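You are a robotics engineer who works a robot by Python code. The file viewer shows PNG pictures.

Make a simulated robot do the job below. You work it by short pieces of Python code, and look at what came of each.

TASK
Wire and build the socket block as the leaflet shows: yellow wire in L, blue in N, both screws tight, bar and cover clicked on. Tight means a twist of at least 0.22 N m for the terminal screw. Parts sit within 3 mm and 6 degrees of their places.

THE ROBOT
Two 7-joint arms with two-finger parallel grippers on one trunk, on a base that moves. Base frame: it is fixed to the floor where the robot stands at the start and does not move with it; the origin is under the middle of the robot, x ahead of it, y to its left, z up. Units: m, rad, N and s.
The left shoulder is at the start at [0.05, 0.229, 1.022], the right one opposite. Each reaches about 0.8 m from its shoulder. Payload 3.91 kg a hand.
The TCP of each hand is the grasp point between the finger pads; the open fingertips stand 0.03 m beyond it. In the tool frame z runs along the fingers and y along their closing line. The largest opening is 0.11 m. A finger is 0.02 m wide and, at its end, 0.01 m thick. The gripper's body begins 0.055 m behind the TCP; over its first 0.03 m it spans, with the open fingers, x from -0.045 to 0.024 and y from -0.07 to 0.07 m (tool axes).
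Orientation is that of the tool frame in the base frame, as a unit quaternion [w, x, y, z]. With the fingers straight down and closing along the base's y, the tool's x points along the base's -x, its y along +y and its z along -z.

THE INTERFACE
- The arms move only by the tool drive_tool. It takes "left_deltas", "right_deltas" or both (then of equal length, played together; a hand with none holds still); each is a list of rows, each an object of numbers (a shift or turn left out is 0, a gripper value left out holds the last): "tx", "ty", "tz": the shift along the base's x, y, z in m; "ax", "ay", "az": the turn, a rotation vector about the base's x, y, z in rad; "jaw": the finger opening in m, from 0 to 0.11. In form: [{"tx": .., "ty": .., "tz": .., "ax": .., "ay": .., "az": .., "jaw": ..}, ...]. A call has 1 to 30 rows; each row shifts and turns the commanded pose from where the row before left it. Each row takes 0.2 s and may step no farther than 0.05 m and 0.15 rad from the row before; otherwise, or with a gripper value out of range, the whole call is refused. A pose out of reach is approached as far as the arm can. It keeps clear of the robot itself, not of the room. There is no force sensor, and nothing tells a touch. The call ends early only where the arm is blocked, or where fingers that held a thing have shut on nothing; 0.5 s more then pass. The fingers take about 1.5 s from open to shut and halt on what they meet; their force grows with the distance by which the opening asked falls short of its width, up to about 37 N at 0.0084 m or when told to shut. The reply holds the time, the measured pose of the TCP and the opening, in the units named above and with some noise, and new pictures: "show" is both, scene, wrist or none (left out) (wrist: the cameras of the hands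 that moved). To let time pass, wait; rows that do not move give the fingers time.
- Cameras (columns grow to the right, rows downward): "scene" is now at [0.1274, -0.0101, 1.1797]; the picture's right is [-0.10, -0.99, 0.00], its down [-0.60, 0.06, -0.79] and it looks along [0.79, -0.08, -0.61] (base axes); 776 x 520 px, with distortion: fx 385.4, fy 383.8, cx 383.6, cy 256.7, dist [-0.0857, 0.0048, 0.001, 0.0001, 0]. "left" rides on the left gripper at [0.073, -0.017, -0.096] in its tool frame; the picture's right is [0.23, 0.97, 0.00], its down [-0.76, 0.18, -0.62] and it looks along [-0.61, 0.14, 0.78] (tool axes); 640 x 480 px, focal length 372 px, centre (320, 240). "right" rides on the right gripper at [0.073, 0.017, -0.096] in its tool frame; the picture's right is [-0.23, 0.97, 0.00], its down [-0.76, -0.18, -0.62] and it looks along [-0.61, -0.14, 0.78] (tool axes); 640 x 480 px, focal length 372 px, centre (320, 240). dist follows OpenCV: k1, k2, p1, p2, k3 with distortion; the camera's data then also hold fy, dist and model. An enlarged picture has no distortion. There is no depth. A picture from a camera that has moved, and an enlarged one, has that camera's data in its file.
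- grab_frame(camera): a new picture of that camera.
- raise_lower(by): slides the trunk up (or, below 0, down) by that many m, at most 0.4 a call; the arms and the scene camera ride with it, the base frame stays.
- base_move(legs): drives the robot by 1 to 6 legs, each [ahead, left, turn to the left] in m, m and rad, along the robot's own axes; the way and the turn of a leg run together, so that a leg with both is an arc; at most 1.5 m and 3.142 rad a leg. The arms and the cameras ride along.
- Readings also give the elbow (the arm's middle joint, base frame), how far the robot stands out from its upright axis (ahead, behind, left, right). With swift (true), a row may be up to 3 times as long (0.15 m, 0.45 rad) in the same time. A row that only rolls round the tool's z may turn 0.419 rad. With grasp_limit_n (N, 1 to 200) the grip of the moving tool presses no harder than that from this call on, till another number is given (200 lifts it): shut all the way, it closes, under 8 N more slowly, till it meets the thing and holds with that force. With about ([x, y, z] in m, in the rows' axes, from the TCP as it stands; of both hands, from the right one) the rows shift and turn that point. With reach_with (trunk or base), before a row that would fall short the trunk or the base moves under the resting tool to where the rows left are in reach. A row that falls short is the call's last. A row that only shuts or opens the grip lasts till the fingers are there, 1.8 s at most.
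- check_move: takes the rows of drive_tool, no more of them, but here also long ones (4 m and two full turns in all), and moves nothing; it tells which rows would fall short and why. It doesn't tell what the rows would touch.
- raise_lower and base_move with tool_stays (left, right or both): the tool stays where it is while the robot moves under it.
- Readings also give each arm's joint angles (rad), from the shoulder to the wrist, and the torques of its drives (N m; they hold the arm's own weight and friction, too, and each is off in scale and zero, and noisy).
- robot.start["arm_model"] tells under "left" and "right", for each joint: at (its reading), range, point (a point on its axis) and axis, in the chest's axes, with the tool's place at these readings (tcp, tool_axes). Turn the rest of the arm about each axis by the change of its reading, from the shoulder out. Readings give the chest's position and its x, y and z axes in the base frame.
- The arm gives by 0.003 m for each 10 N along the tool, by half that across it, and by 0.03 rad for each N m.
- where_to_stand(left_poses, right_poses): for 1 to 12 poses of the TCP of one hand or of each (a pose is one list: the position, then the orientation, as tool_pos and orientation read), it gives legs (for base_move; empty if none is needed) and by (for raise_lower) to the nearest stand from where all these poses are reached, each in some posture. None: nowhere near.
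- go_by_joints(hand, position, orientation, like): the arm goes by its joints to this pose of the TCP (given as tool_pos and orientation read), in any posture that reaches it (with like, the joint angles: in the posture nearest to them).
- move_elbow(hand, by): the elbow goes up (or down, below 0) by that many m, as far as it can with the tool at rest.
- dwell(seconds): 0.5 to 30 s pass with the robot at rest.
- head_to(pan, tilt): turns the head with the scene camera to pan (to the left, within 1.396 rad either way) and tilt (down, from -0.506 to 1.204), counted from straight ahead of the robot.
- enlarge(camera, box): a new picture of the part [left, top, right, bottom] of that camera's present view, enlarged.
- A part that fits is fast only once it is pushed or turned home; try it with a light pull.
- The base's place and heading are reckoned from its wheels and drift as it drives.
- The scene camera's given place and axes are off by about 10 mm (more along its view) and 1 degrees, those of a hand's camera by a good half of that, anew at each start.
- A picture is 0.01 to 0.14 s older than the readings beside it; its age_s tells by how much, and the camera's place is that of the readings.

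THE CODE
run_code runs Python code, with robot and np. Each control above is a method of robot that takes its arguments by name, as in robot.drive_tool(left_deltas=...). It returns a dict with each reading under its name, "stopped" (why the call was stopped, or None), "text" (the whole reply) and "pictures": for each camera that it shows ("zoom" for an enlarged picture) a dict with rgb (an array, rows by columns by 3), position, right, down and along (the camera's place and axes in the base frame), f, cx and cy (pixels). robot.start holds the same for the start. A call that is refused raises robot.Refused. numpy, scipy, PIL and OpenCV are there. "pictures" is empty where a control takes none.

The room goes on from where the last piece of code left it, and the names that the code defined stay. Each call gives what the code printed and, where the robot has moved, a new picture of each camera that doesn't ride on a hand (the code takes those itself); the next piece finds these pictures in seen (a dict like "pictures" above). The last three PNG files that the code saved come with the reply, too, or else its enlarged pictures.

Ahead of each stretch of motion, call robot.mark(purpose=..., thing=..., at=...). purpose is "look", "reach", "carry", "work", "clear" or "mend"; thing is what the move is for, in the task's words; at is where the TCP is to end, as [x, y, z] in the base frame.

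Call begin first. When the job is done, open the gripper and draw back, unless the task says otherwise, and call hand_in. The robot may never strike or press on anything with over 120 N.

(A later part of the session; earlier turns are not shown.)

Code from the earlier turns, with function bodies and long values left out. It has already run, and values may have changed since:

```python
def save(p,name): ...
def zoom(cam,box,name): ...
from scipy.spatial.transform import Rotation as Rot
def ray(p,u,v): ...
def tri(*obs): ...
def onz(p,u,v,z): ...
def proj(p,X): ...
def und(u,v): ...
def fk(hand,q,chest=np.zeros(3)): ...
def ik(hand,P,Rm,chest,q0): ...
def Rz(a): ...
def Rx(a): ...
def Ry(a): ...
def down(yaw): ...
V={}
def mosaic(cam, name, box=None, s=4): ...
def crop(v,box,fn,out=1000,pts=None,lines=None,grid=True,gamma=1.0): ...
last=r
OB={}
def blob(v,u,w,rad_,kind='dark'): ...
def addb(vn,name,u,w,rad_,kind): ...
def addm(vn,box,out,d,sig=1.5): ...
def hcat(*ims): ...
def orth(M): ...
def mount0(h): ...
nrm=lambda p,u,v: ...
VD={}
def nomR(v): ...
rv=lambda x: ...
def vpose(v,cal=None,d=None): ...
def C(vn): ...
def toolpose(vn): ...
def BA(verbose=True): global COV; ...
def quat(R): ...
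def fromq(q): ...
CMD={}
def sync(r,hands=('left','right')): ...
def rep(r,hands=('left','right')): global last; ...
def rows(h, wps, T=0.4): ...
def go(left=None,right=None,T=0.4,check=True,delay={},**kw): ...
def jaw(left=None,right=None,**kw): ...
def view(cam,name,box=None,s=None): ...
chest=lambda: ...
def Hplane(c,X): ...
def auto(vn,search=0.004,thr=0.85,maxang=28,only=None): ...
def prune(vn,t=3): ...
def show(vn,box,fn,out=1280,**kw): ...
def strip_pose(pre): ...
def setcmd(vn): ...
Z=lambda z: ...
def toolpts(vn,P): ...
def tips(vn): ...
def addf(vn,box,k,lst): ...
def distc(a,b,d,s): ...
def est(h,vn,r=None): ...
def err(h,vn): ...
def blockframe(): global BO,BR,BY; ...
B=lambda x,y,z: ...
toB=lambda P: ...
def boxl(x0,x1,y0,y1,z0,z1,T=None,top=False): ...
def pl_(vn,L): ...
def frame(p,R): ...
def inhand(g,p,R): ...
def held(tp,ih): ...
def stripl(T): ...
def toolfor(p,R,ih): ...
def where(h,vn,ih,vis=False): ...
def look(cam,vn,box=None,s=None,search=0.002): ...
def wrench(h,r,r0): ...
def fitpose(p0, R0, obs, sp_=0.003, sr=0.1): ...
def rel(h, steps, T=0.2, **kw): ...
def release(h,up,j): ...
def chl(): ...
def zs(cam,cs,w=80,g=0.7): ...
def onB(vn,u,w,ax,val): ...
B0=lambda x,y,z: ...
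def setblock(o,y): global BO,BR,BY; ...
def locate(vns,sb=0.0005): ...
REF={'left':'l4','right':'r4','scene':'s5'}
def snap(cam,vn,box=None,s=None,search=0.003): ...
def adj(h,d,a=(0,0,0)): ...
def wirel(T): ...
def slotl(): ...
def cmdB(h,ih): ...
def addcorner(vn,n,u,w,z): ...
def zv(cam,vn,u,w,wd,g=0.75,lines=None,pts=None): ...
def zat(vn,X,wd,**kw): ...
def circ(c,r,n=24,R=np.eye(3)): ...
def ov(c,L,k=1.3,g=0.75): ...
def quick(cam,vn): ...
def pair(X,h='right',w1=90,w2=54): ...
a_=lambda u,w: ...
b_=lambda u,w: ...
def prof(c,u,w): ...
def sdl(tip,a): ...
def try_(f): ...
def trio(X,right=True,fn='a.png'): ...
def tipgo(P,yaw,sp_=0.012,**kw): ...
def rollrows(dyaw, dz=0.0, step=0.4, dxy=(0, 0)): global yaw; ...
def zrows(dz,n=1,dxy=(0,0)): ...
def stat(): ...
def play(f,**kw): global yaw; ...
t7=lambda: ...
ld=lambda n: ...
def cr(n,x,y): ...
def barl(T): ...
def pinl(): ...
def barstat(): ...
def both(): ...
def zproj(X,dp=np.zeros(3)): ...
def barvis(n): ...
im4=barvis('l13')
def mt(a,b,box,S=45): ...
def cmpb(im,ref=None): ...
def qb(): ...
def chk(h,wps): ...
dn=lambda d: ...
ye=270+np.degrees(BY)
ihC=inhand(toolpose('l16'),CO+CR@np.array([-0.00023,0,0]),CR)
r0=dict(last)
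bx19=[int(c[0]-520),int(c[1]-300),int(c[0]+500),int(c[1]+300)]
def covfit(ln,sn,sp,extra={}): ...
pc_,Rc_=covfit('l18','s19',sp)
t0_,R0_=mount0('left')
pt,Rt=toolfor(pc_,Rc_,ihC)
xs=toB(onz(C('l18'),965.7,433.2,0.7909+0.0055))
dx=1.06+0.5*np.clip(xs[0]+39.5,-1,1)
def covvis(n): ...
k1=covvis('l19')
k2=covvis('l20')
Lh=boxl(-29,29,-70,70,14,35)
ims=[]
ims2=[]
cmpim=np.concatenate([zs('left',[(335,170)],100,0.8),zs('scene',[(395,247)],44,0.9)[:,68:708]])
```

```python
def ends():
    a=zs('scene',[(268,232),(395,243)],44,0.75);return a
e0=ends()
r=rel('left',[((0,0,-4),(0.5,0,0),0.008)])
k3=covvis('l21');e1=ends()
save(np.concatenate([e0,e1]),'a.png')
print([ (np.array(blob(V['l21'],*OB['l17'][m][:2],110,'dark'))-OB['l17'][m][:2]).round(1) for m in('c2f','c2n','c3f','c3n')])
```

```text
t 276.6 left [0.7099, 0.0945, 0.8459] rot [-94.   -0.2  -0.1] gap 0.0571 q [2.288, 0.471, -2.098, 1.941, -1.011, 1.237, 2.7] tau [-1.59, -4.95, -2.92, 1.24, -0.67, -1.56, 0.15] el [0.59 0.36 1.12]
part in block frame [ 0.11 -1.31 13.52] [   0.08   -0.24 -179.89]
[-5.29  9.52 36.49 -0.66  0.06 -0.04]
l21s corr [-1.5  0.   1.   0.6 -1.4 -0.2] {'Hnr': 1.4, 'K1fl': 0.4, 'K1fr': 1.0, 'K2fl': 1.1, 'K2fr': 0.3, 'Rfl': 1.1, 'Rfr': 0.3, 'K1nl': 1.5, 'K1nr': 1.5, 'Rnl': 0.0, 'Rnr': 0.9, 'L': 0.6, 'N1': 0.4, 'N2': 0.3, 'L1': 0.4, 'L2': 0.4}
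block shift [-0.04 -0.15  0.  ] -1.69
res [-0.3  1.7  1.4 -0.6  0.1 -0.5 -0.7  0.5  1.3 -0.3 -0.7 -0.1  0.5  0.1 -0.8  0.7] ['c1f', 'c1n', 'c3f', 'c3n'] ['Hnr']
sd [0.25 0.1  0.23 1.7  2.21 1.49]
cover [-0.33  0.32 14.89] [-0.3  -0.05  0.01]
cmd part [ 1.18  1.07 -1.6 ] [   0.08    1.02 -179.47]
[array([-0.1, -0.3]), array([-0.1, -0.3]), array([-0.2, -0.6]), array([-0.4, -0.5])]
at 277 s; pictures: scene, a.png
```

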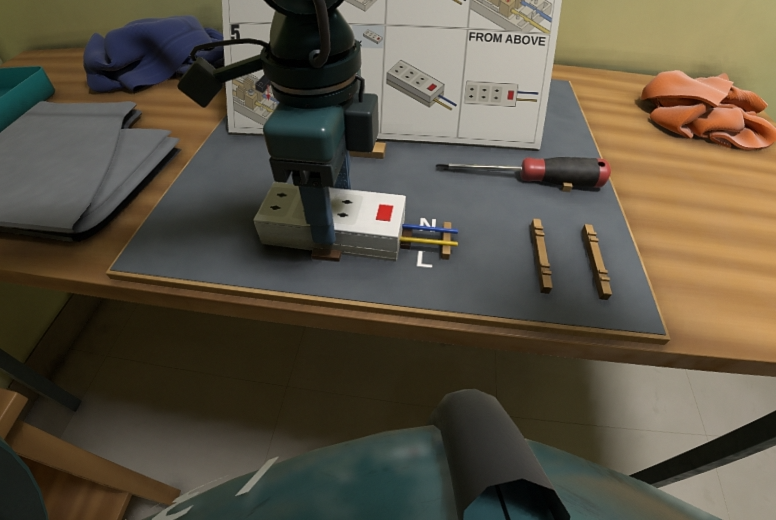

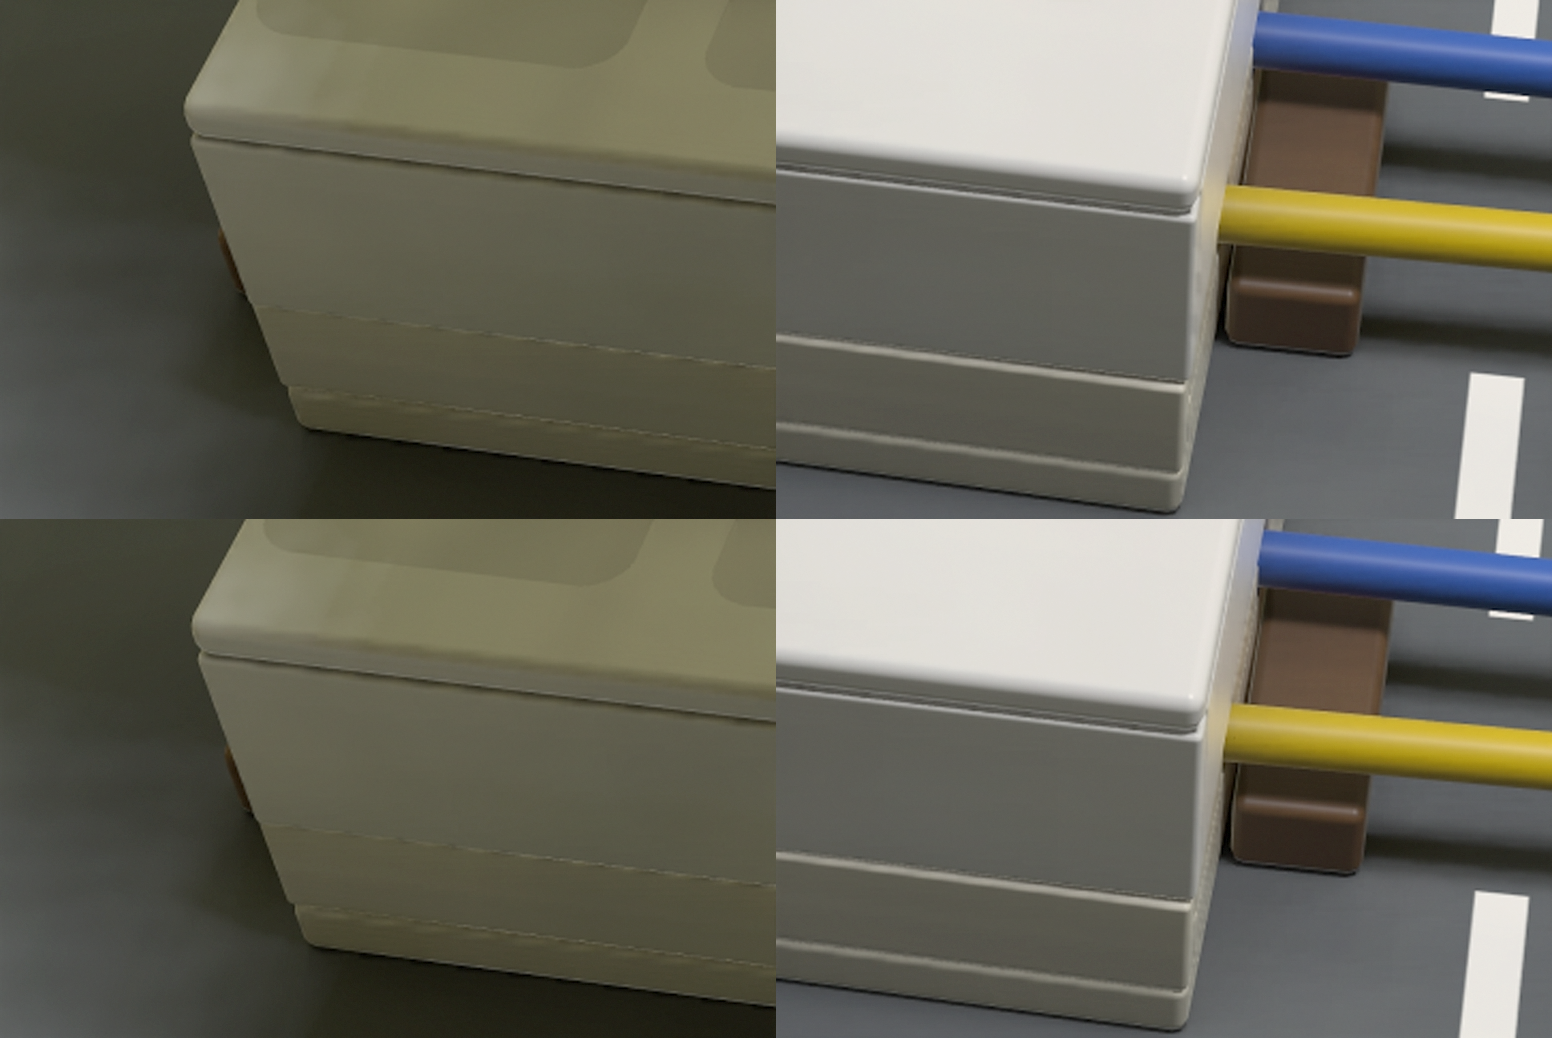

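```python
r=rel('left',[((-0.1,0.3,14.3),(-0.7,0,0),0.02)])
print(wrench('left',last,r0));e2=ends()
r=robot.drive_tool(left_deltas=[{'jaw':0.0}],grasp_limit_n=3);rep(r,['left'])
r=rel('left',[((0,0,3.3),None,0.005)])
print(wrench('left',last,r0));e3=ends()
save(np.concatenate([e2,e3]),'a.png')
```

```text
t 277.7 left [0.7099, 0.0945, 0.846] rot [-94.   -0.2  -0.1] gap 0.0571 q [2.295, 0.475, -2.098, 1.948, -1.009, 1.239, 2.704] tau [10.05, 0.26, 3.07, -1.96, -0.16, 0.3, 0.14] el [0.59 0.36 1.12]
[ 2.34 -3.21  1.66  0.2   0.33 -0.03]
t 278.2 left [0.7099, 0.0949, 0.846] rot [-94.   -0.2  -0.7] gap 0.0575 q [2.293, 0.483, -2.096, 1.951, -1.011, 1.232, 2.702] tau [9.6, 0.57, 3.42, -2.13, -0.23, 0.4, 0.07] el [0.59 0.36 1.12]
t 279.6 left [0.709, 0.0933, 0.8475] rot [-94.1  -0.1  -0.6] gap 0.0582 q [2.295, 0.482, -2.094, 1.95, -1.009, 1.239, 2.7] tau [10.43, 0.88, 3.64, -2.2, -0.16, 0.56, 0.02] el [0.59 0.36 1.12]
[ 2.37 -4.63 -0.89  0.25  0.2   0.09]
at 280 s; pictures: scene, a.png
```

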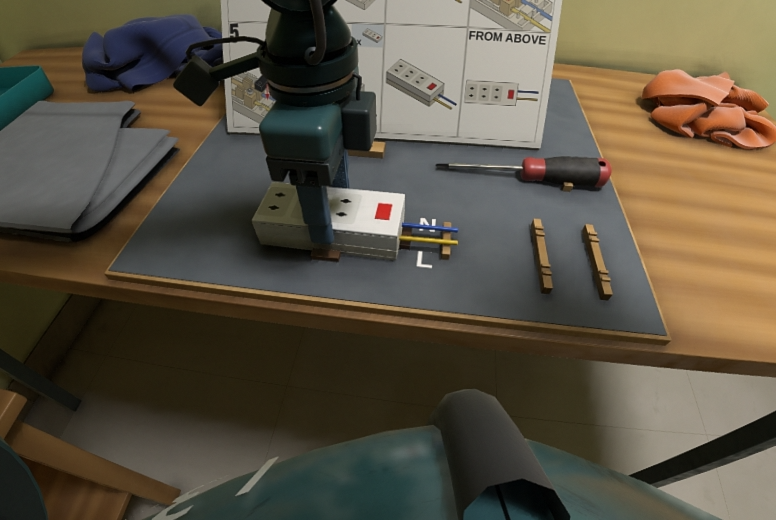

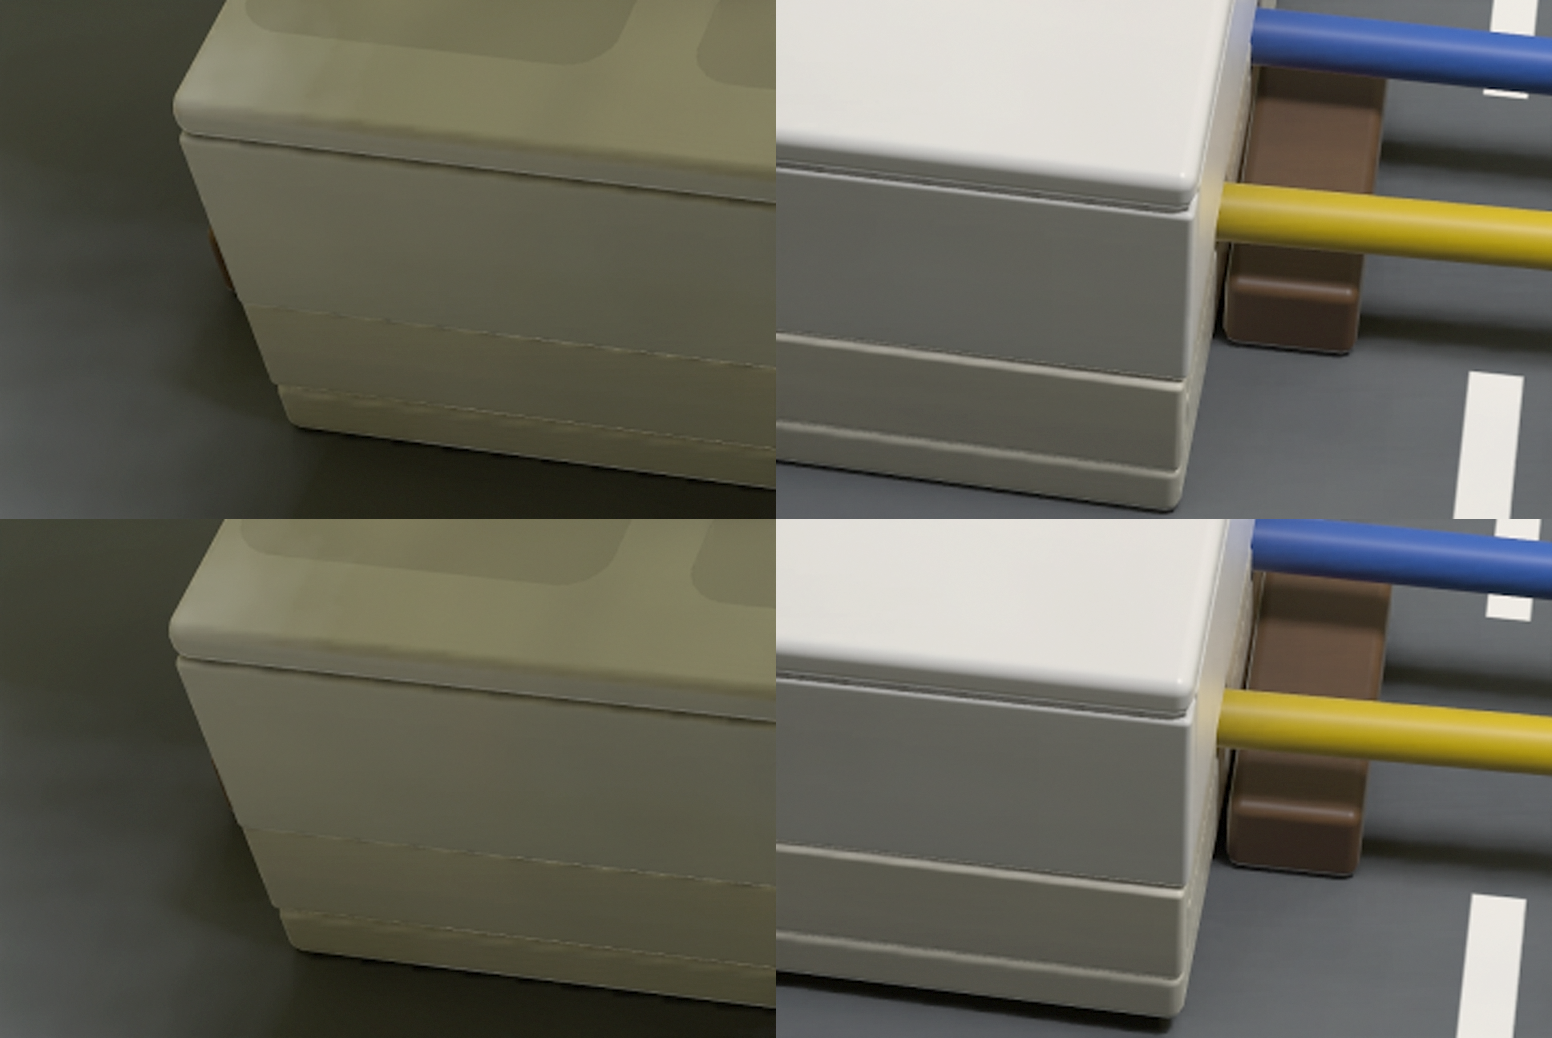

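```python
r=rel('left',[((0,-0.5,2.5),(0.3,0,0),0.005)])
print(wrench('left',last,r0));e4=ends()
save(np.concatenate([e2,e4]),'a.png')
```

```text
t 280.7 left [0.7092, 0.0946, 0.8488] rot [-94.1  -0.1  -0.2] gap 0.0582 q [2.297, 0.476, -2.093, 1.944, -1.004, 1.246, 2.7] tau [11.97, -0.31, 4.77, -3.59, 0.02, 0.07, 0.07] el [0.59 0.36 1.12]
[-1.37  1.58 -4.58 -0.42 -0.49  0.04]
at 281 s; pictures: scene, a.png
```

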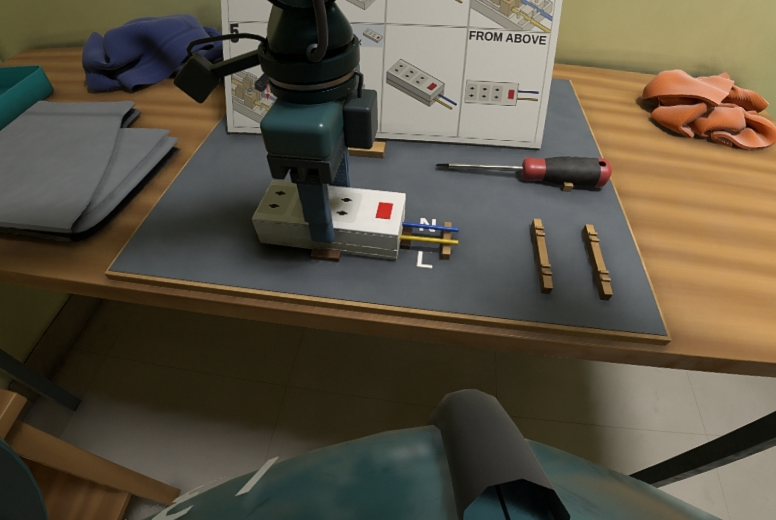

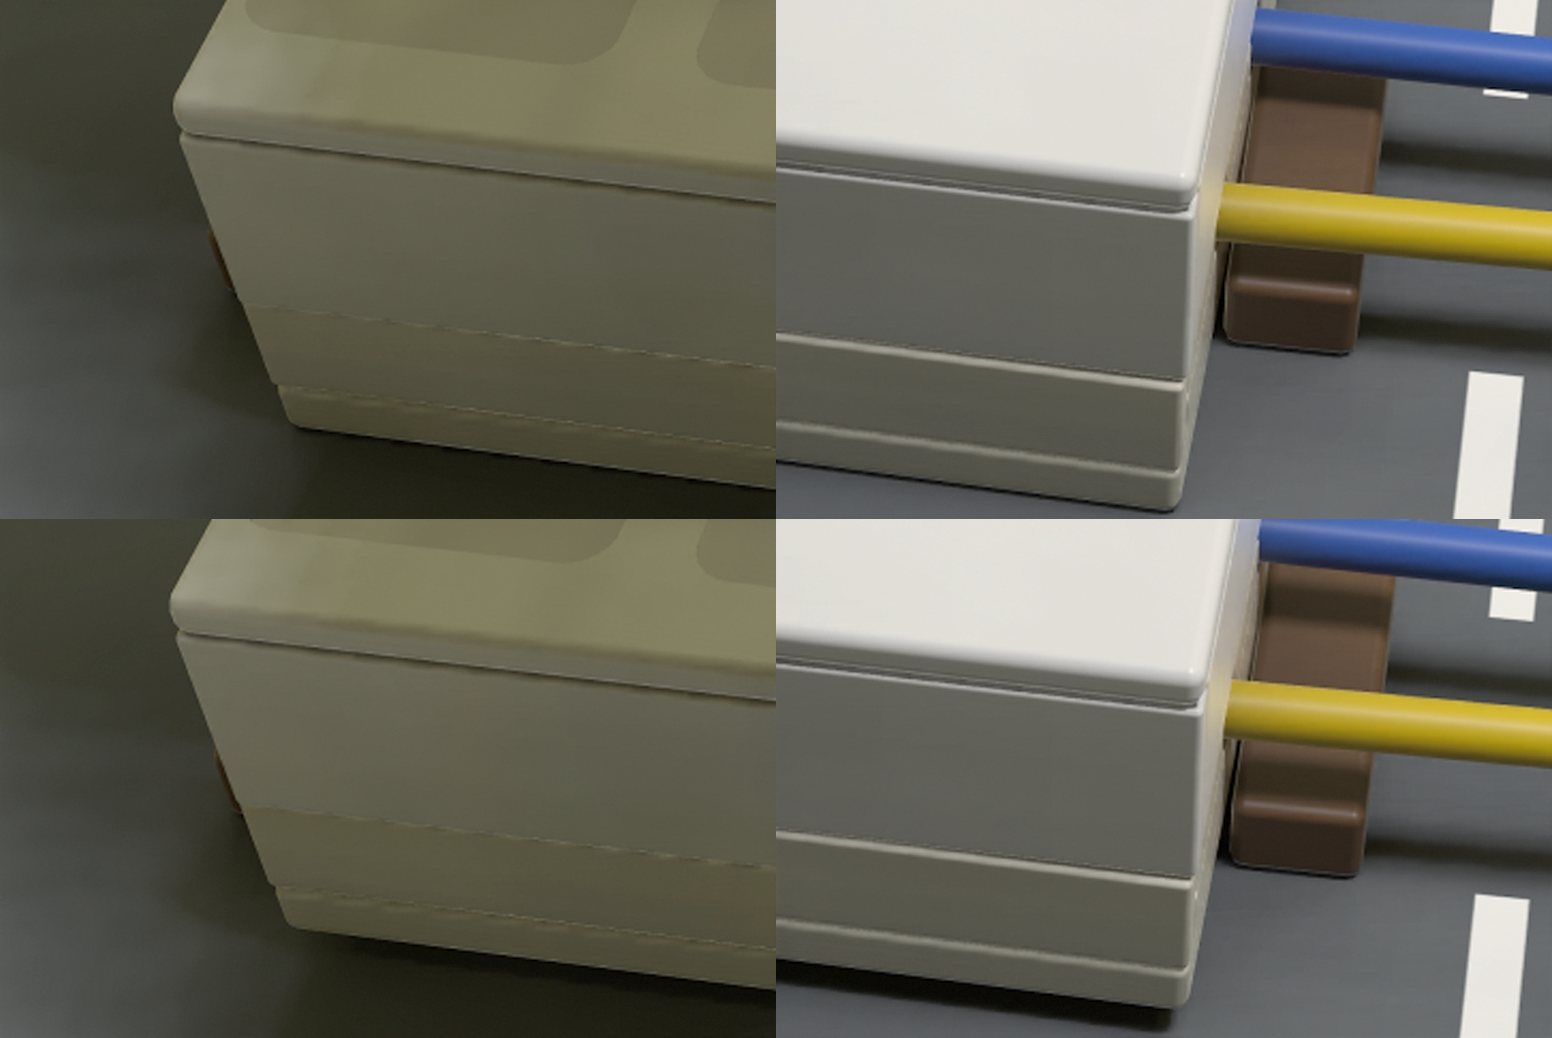

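```python
Pend=np.array([0.64,0.21,0.99])
robot.mark(purpose='clear',thing='cover',at=[float(x) for x in Pend])
r=rel('left',[((0,0,-6.3),None,0.008)])
print(wrench('left',last,r0));e5=ends()
jaw(left=0.078,grasp_limit_n=3)
P=CMD['left'][0]
r=go(left=[(P+Z(0.05),None,None,0.1),(Pend,dn(ye-25),None,0.18)])
e6=ends()
save(np.concatenate([e5,e6]),'a.png')
z=robot.enlarge(camera='scene',box=[235,140,475,300])['pictures']['zoom']['rgb'];save(z,'b.png')
z=robot.enlarge(camera='scene',box=[215,0,565,160])['pictures']['zoom']['rgb'];save(z,'c.png')
```

```text
t 282.0 left [0.7101, 0.0937, 0.8462] rot [-94.   -0.2  -0.3] gap 0.0582 q [2.292, 0.478, -2.096, 1.95, -1.012, 1.237, 2.704] tau [9.33, -0.07, 3.19, -1.49, 0.19, -0.04, 0.11] el [0.59 0.36 1.12]
[ 3.13 -1.93  3.23  0.41  0.25 -0.  ]
t 282.8 left [0.7095, 0.0931, 0.8446] rot [-94.   -0.2  -0.3] gap 0.0778 q [2.292, 0.478, -2.098, 1.955, -1.016, 1.232, 2.707] tau [10.1, -0.08, 4.22, -2.79, -0.04, -0.04, 0.08] el [0.59 0.36 1.12]
t 285.2 left [0.6385, 0.2109, 0.9903] rot [-119.7   -0.3    0. ] gap 0.0778 q [2.578, 0.908, -1.909, 2.026, -0.833, 1.745, 2.131] tau [6.71, -4.66, 3.53, -3.84, -0.02, 0.04, 0.17] el [0.49 0.46 1.11]
at 285 s; pictures: scene, a.png, b.png, c.png
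```

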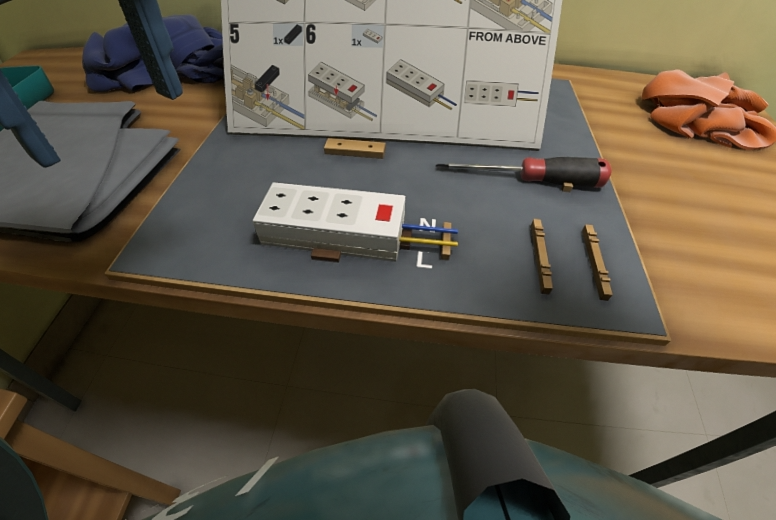

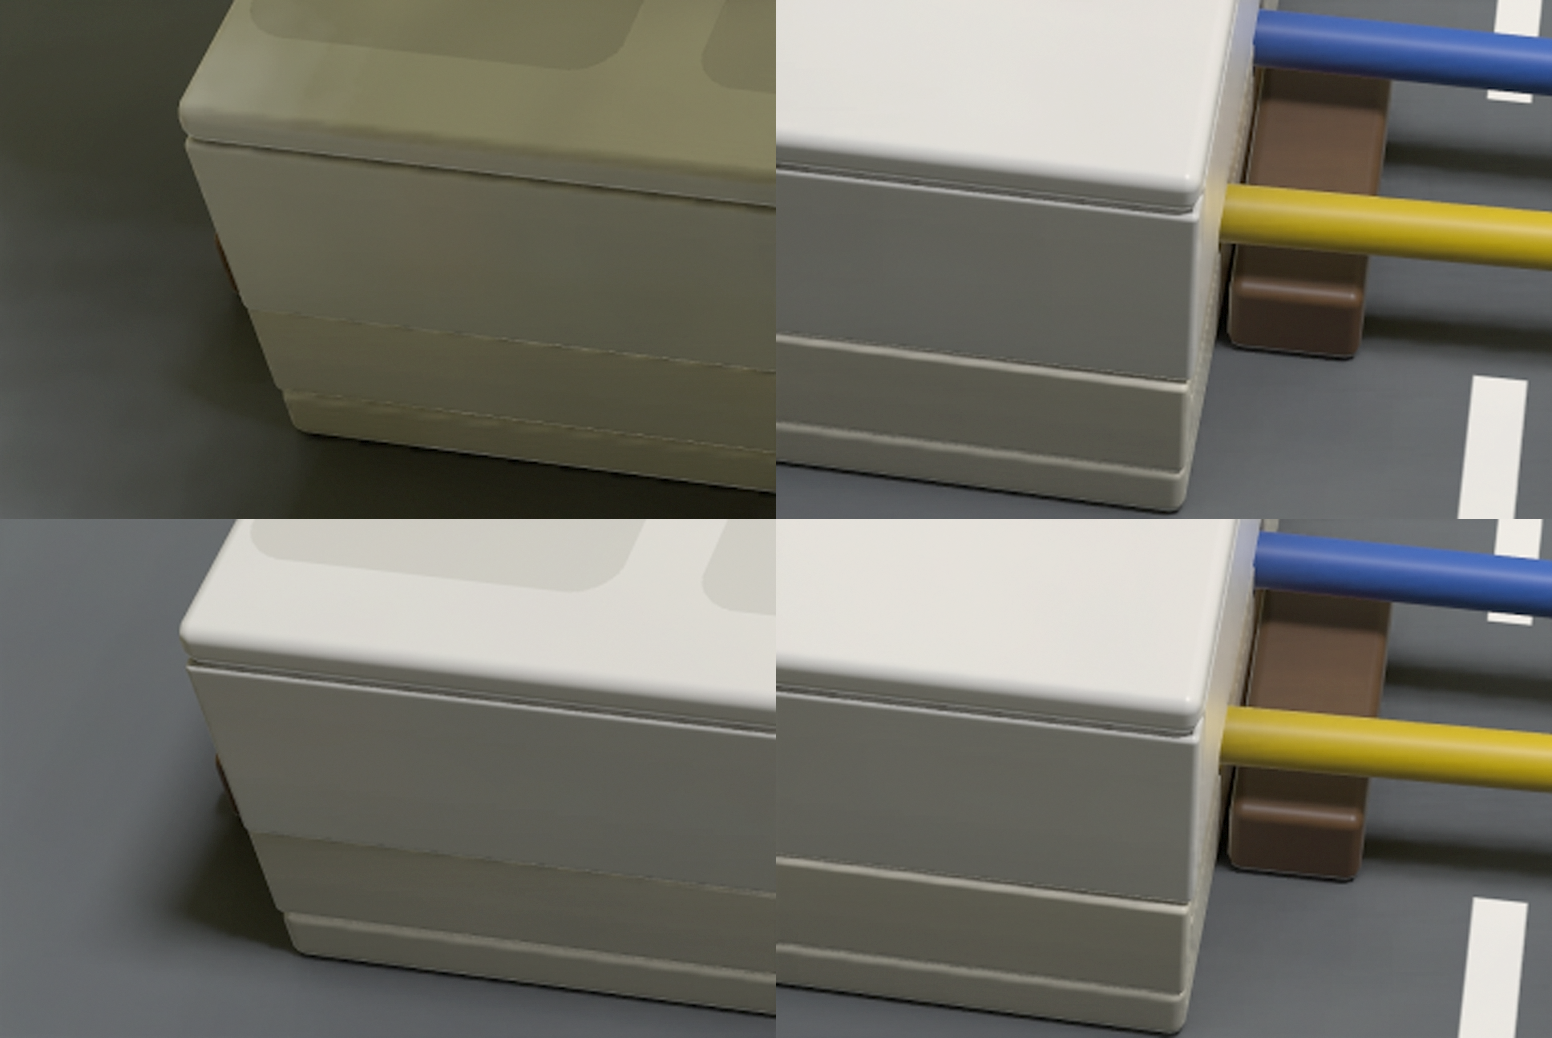

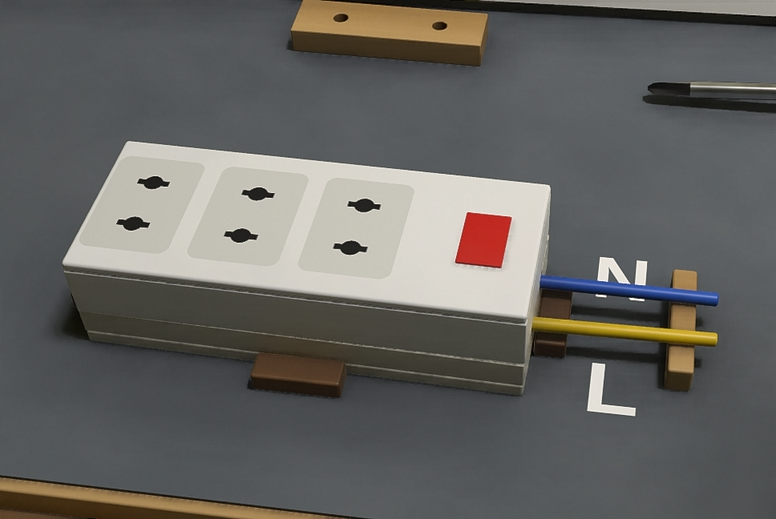

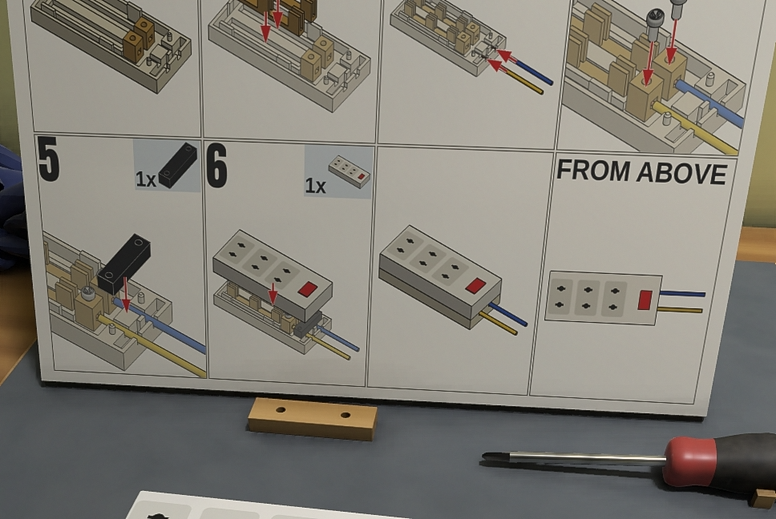

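Request:
hand_in()

```text
Handed in.
```

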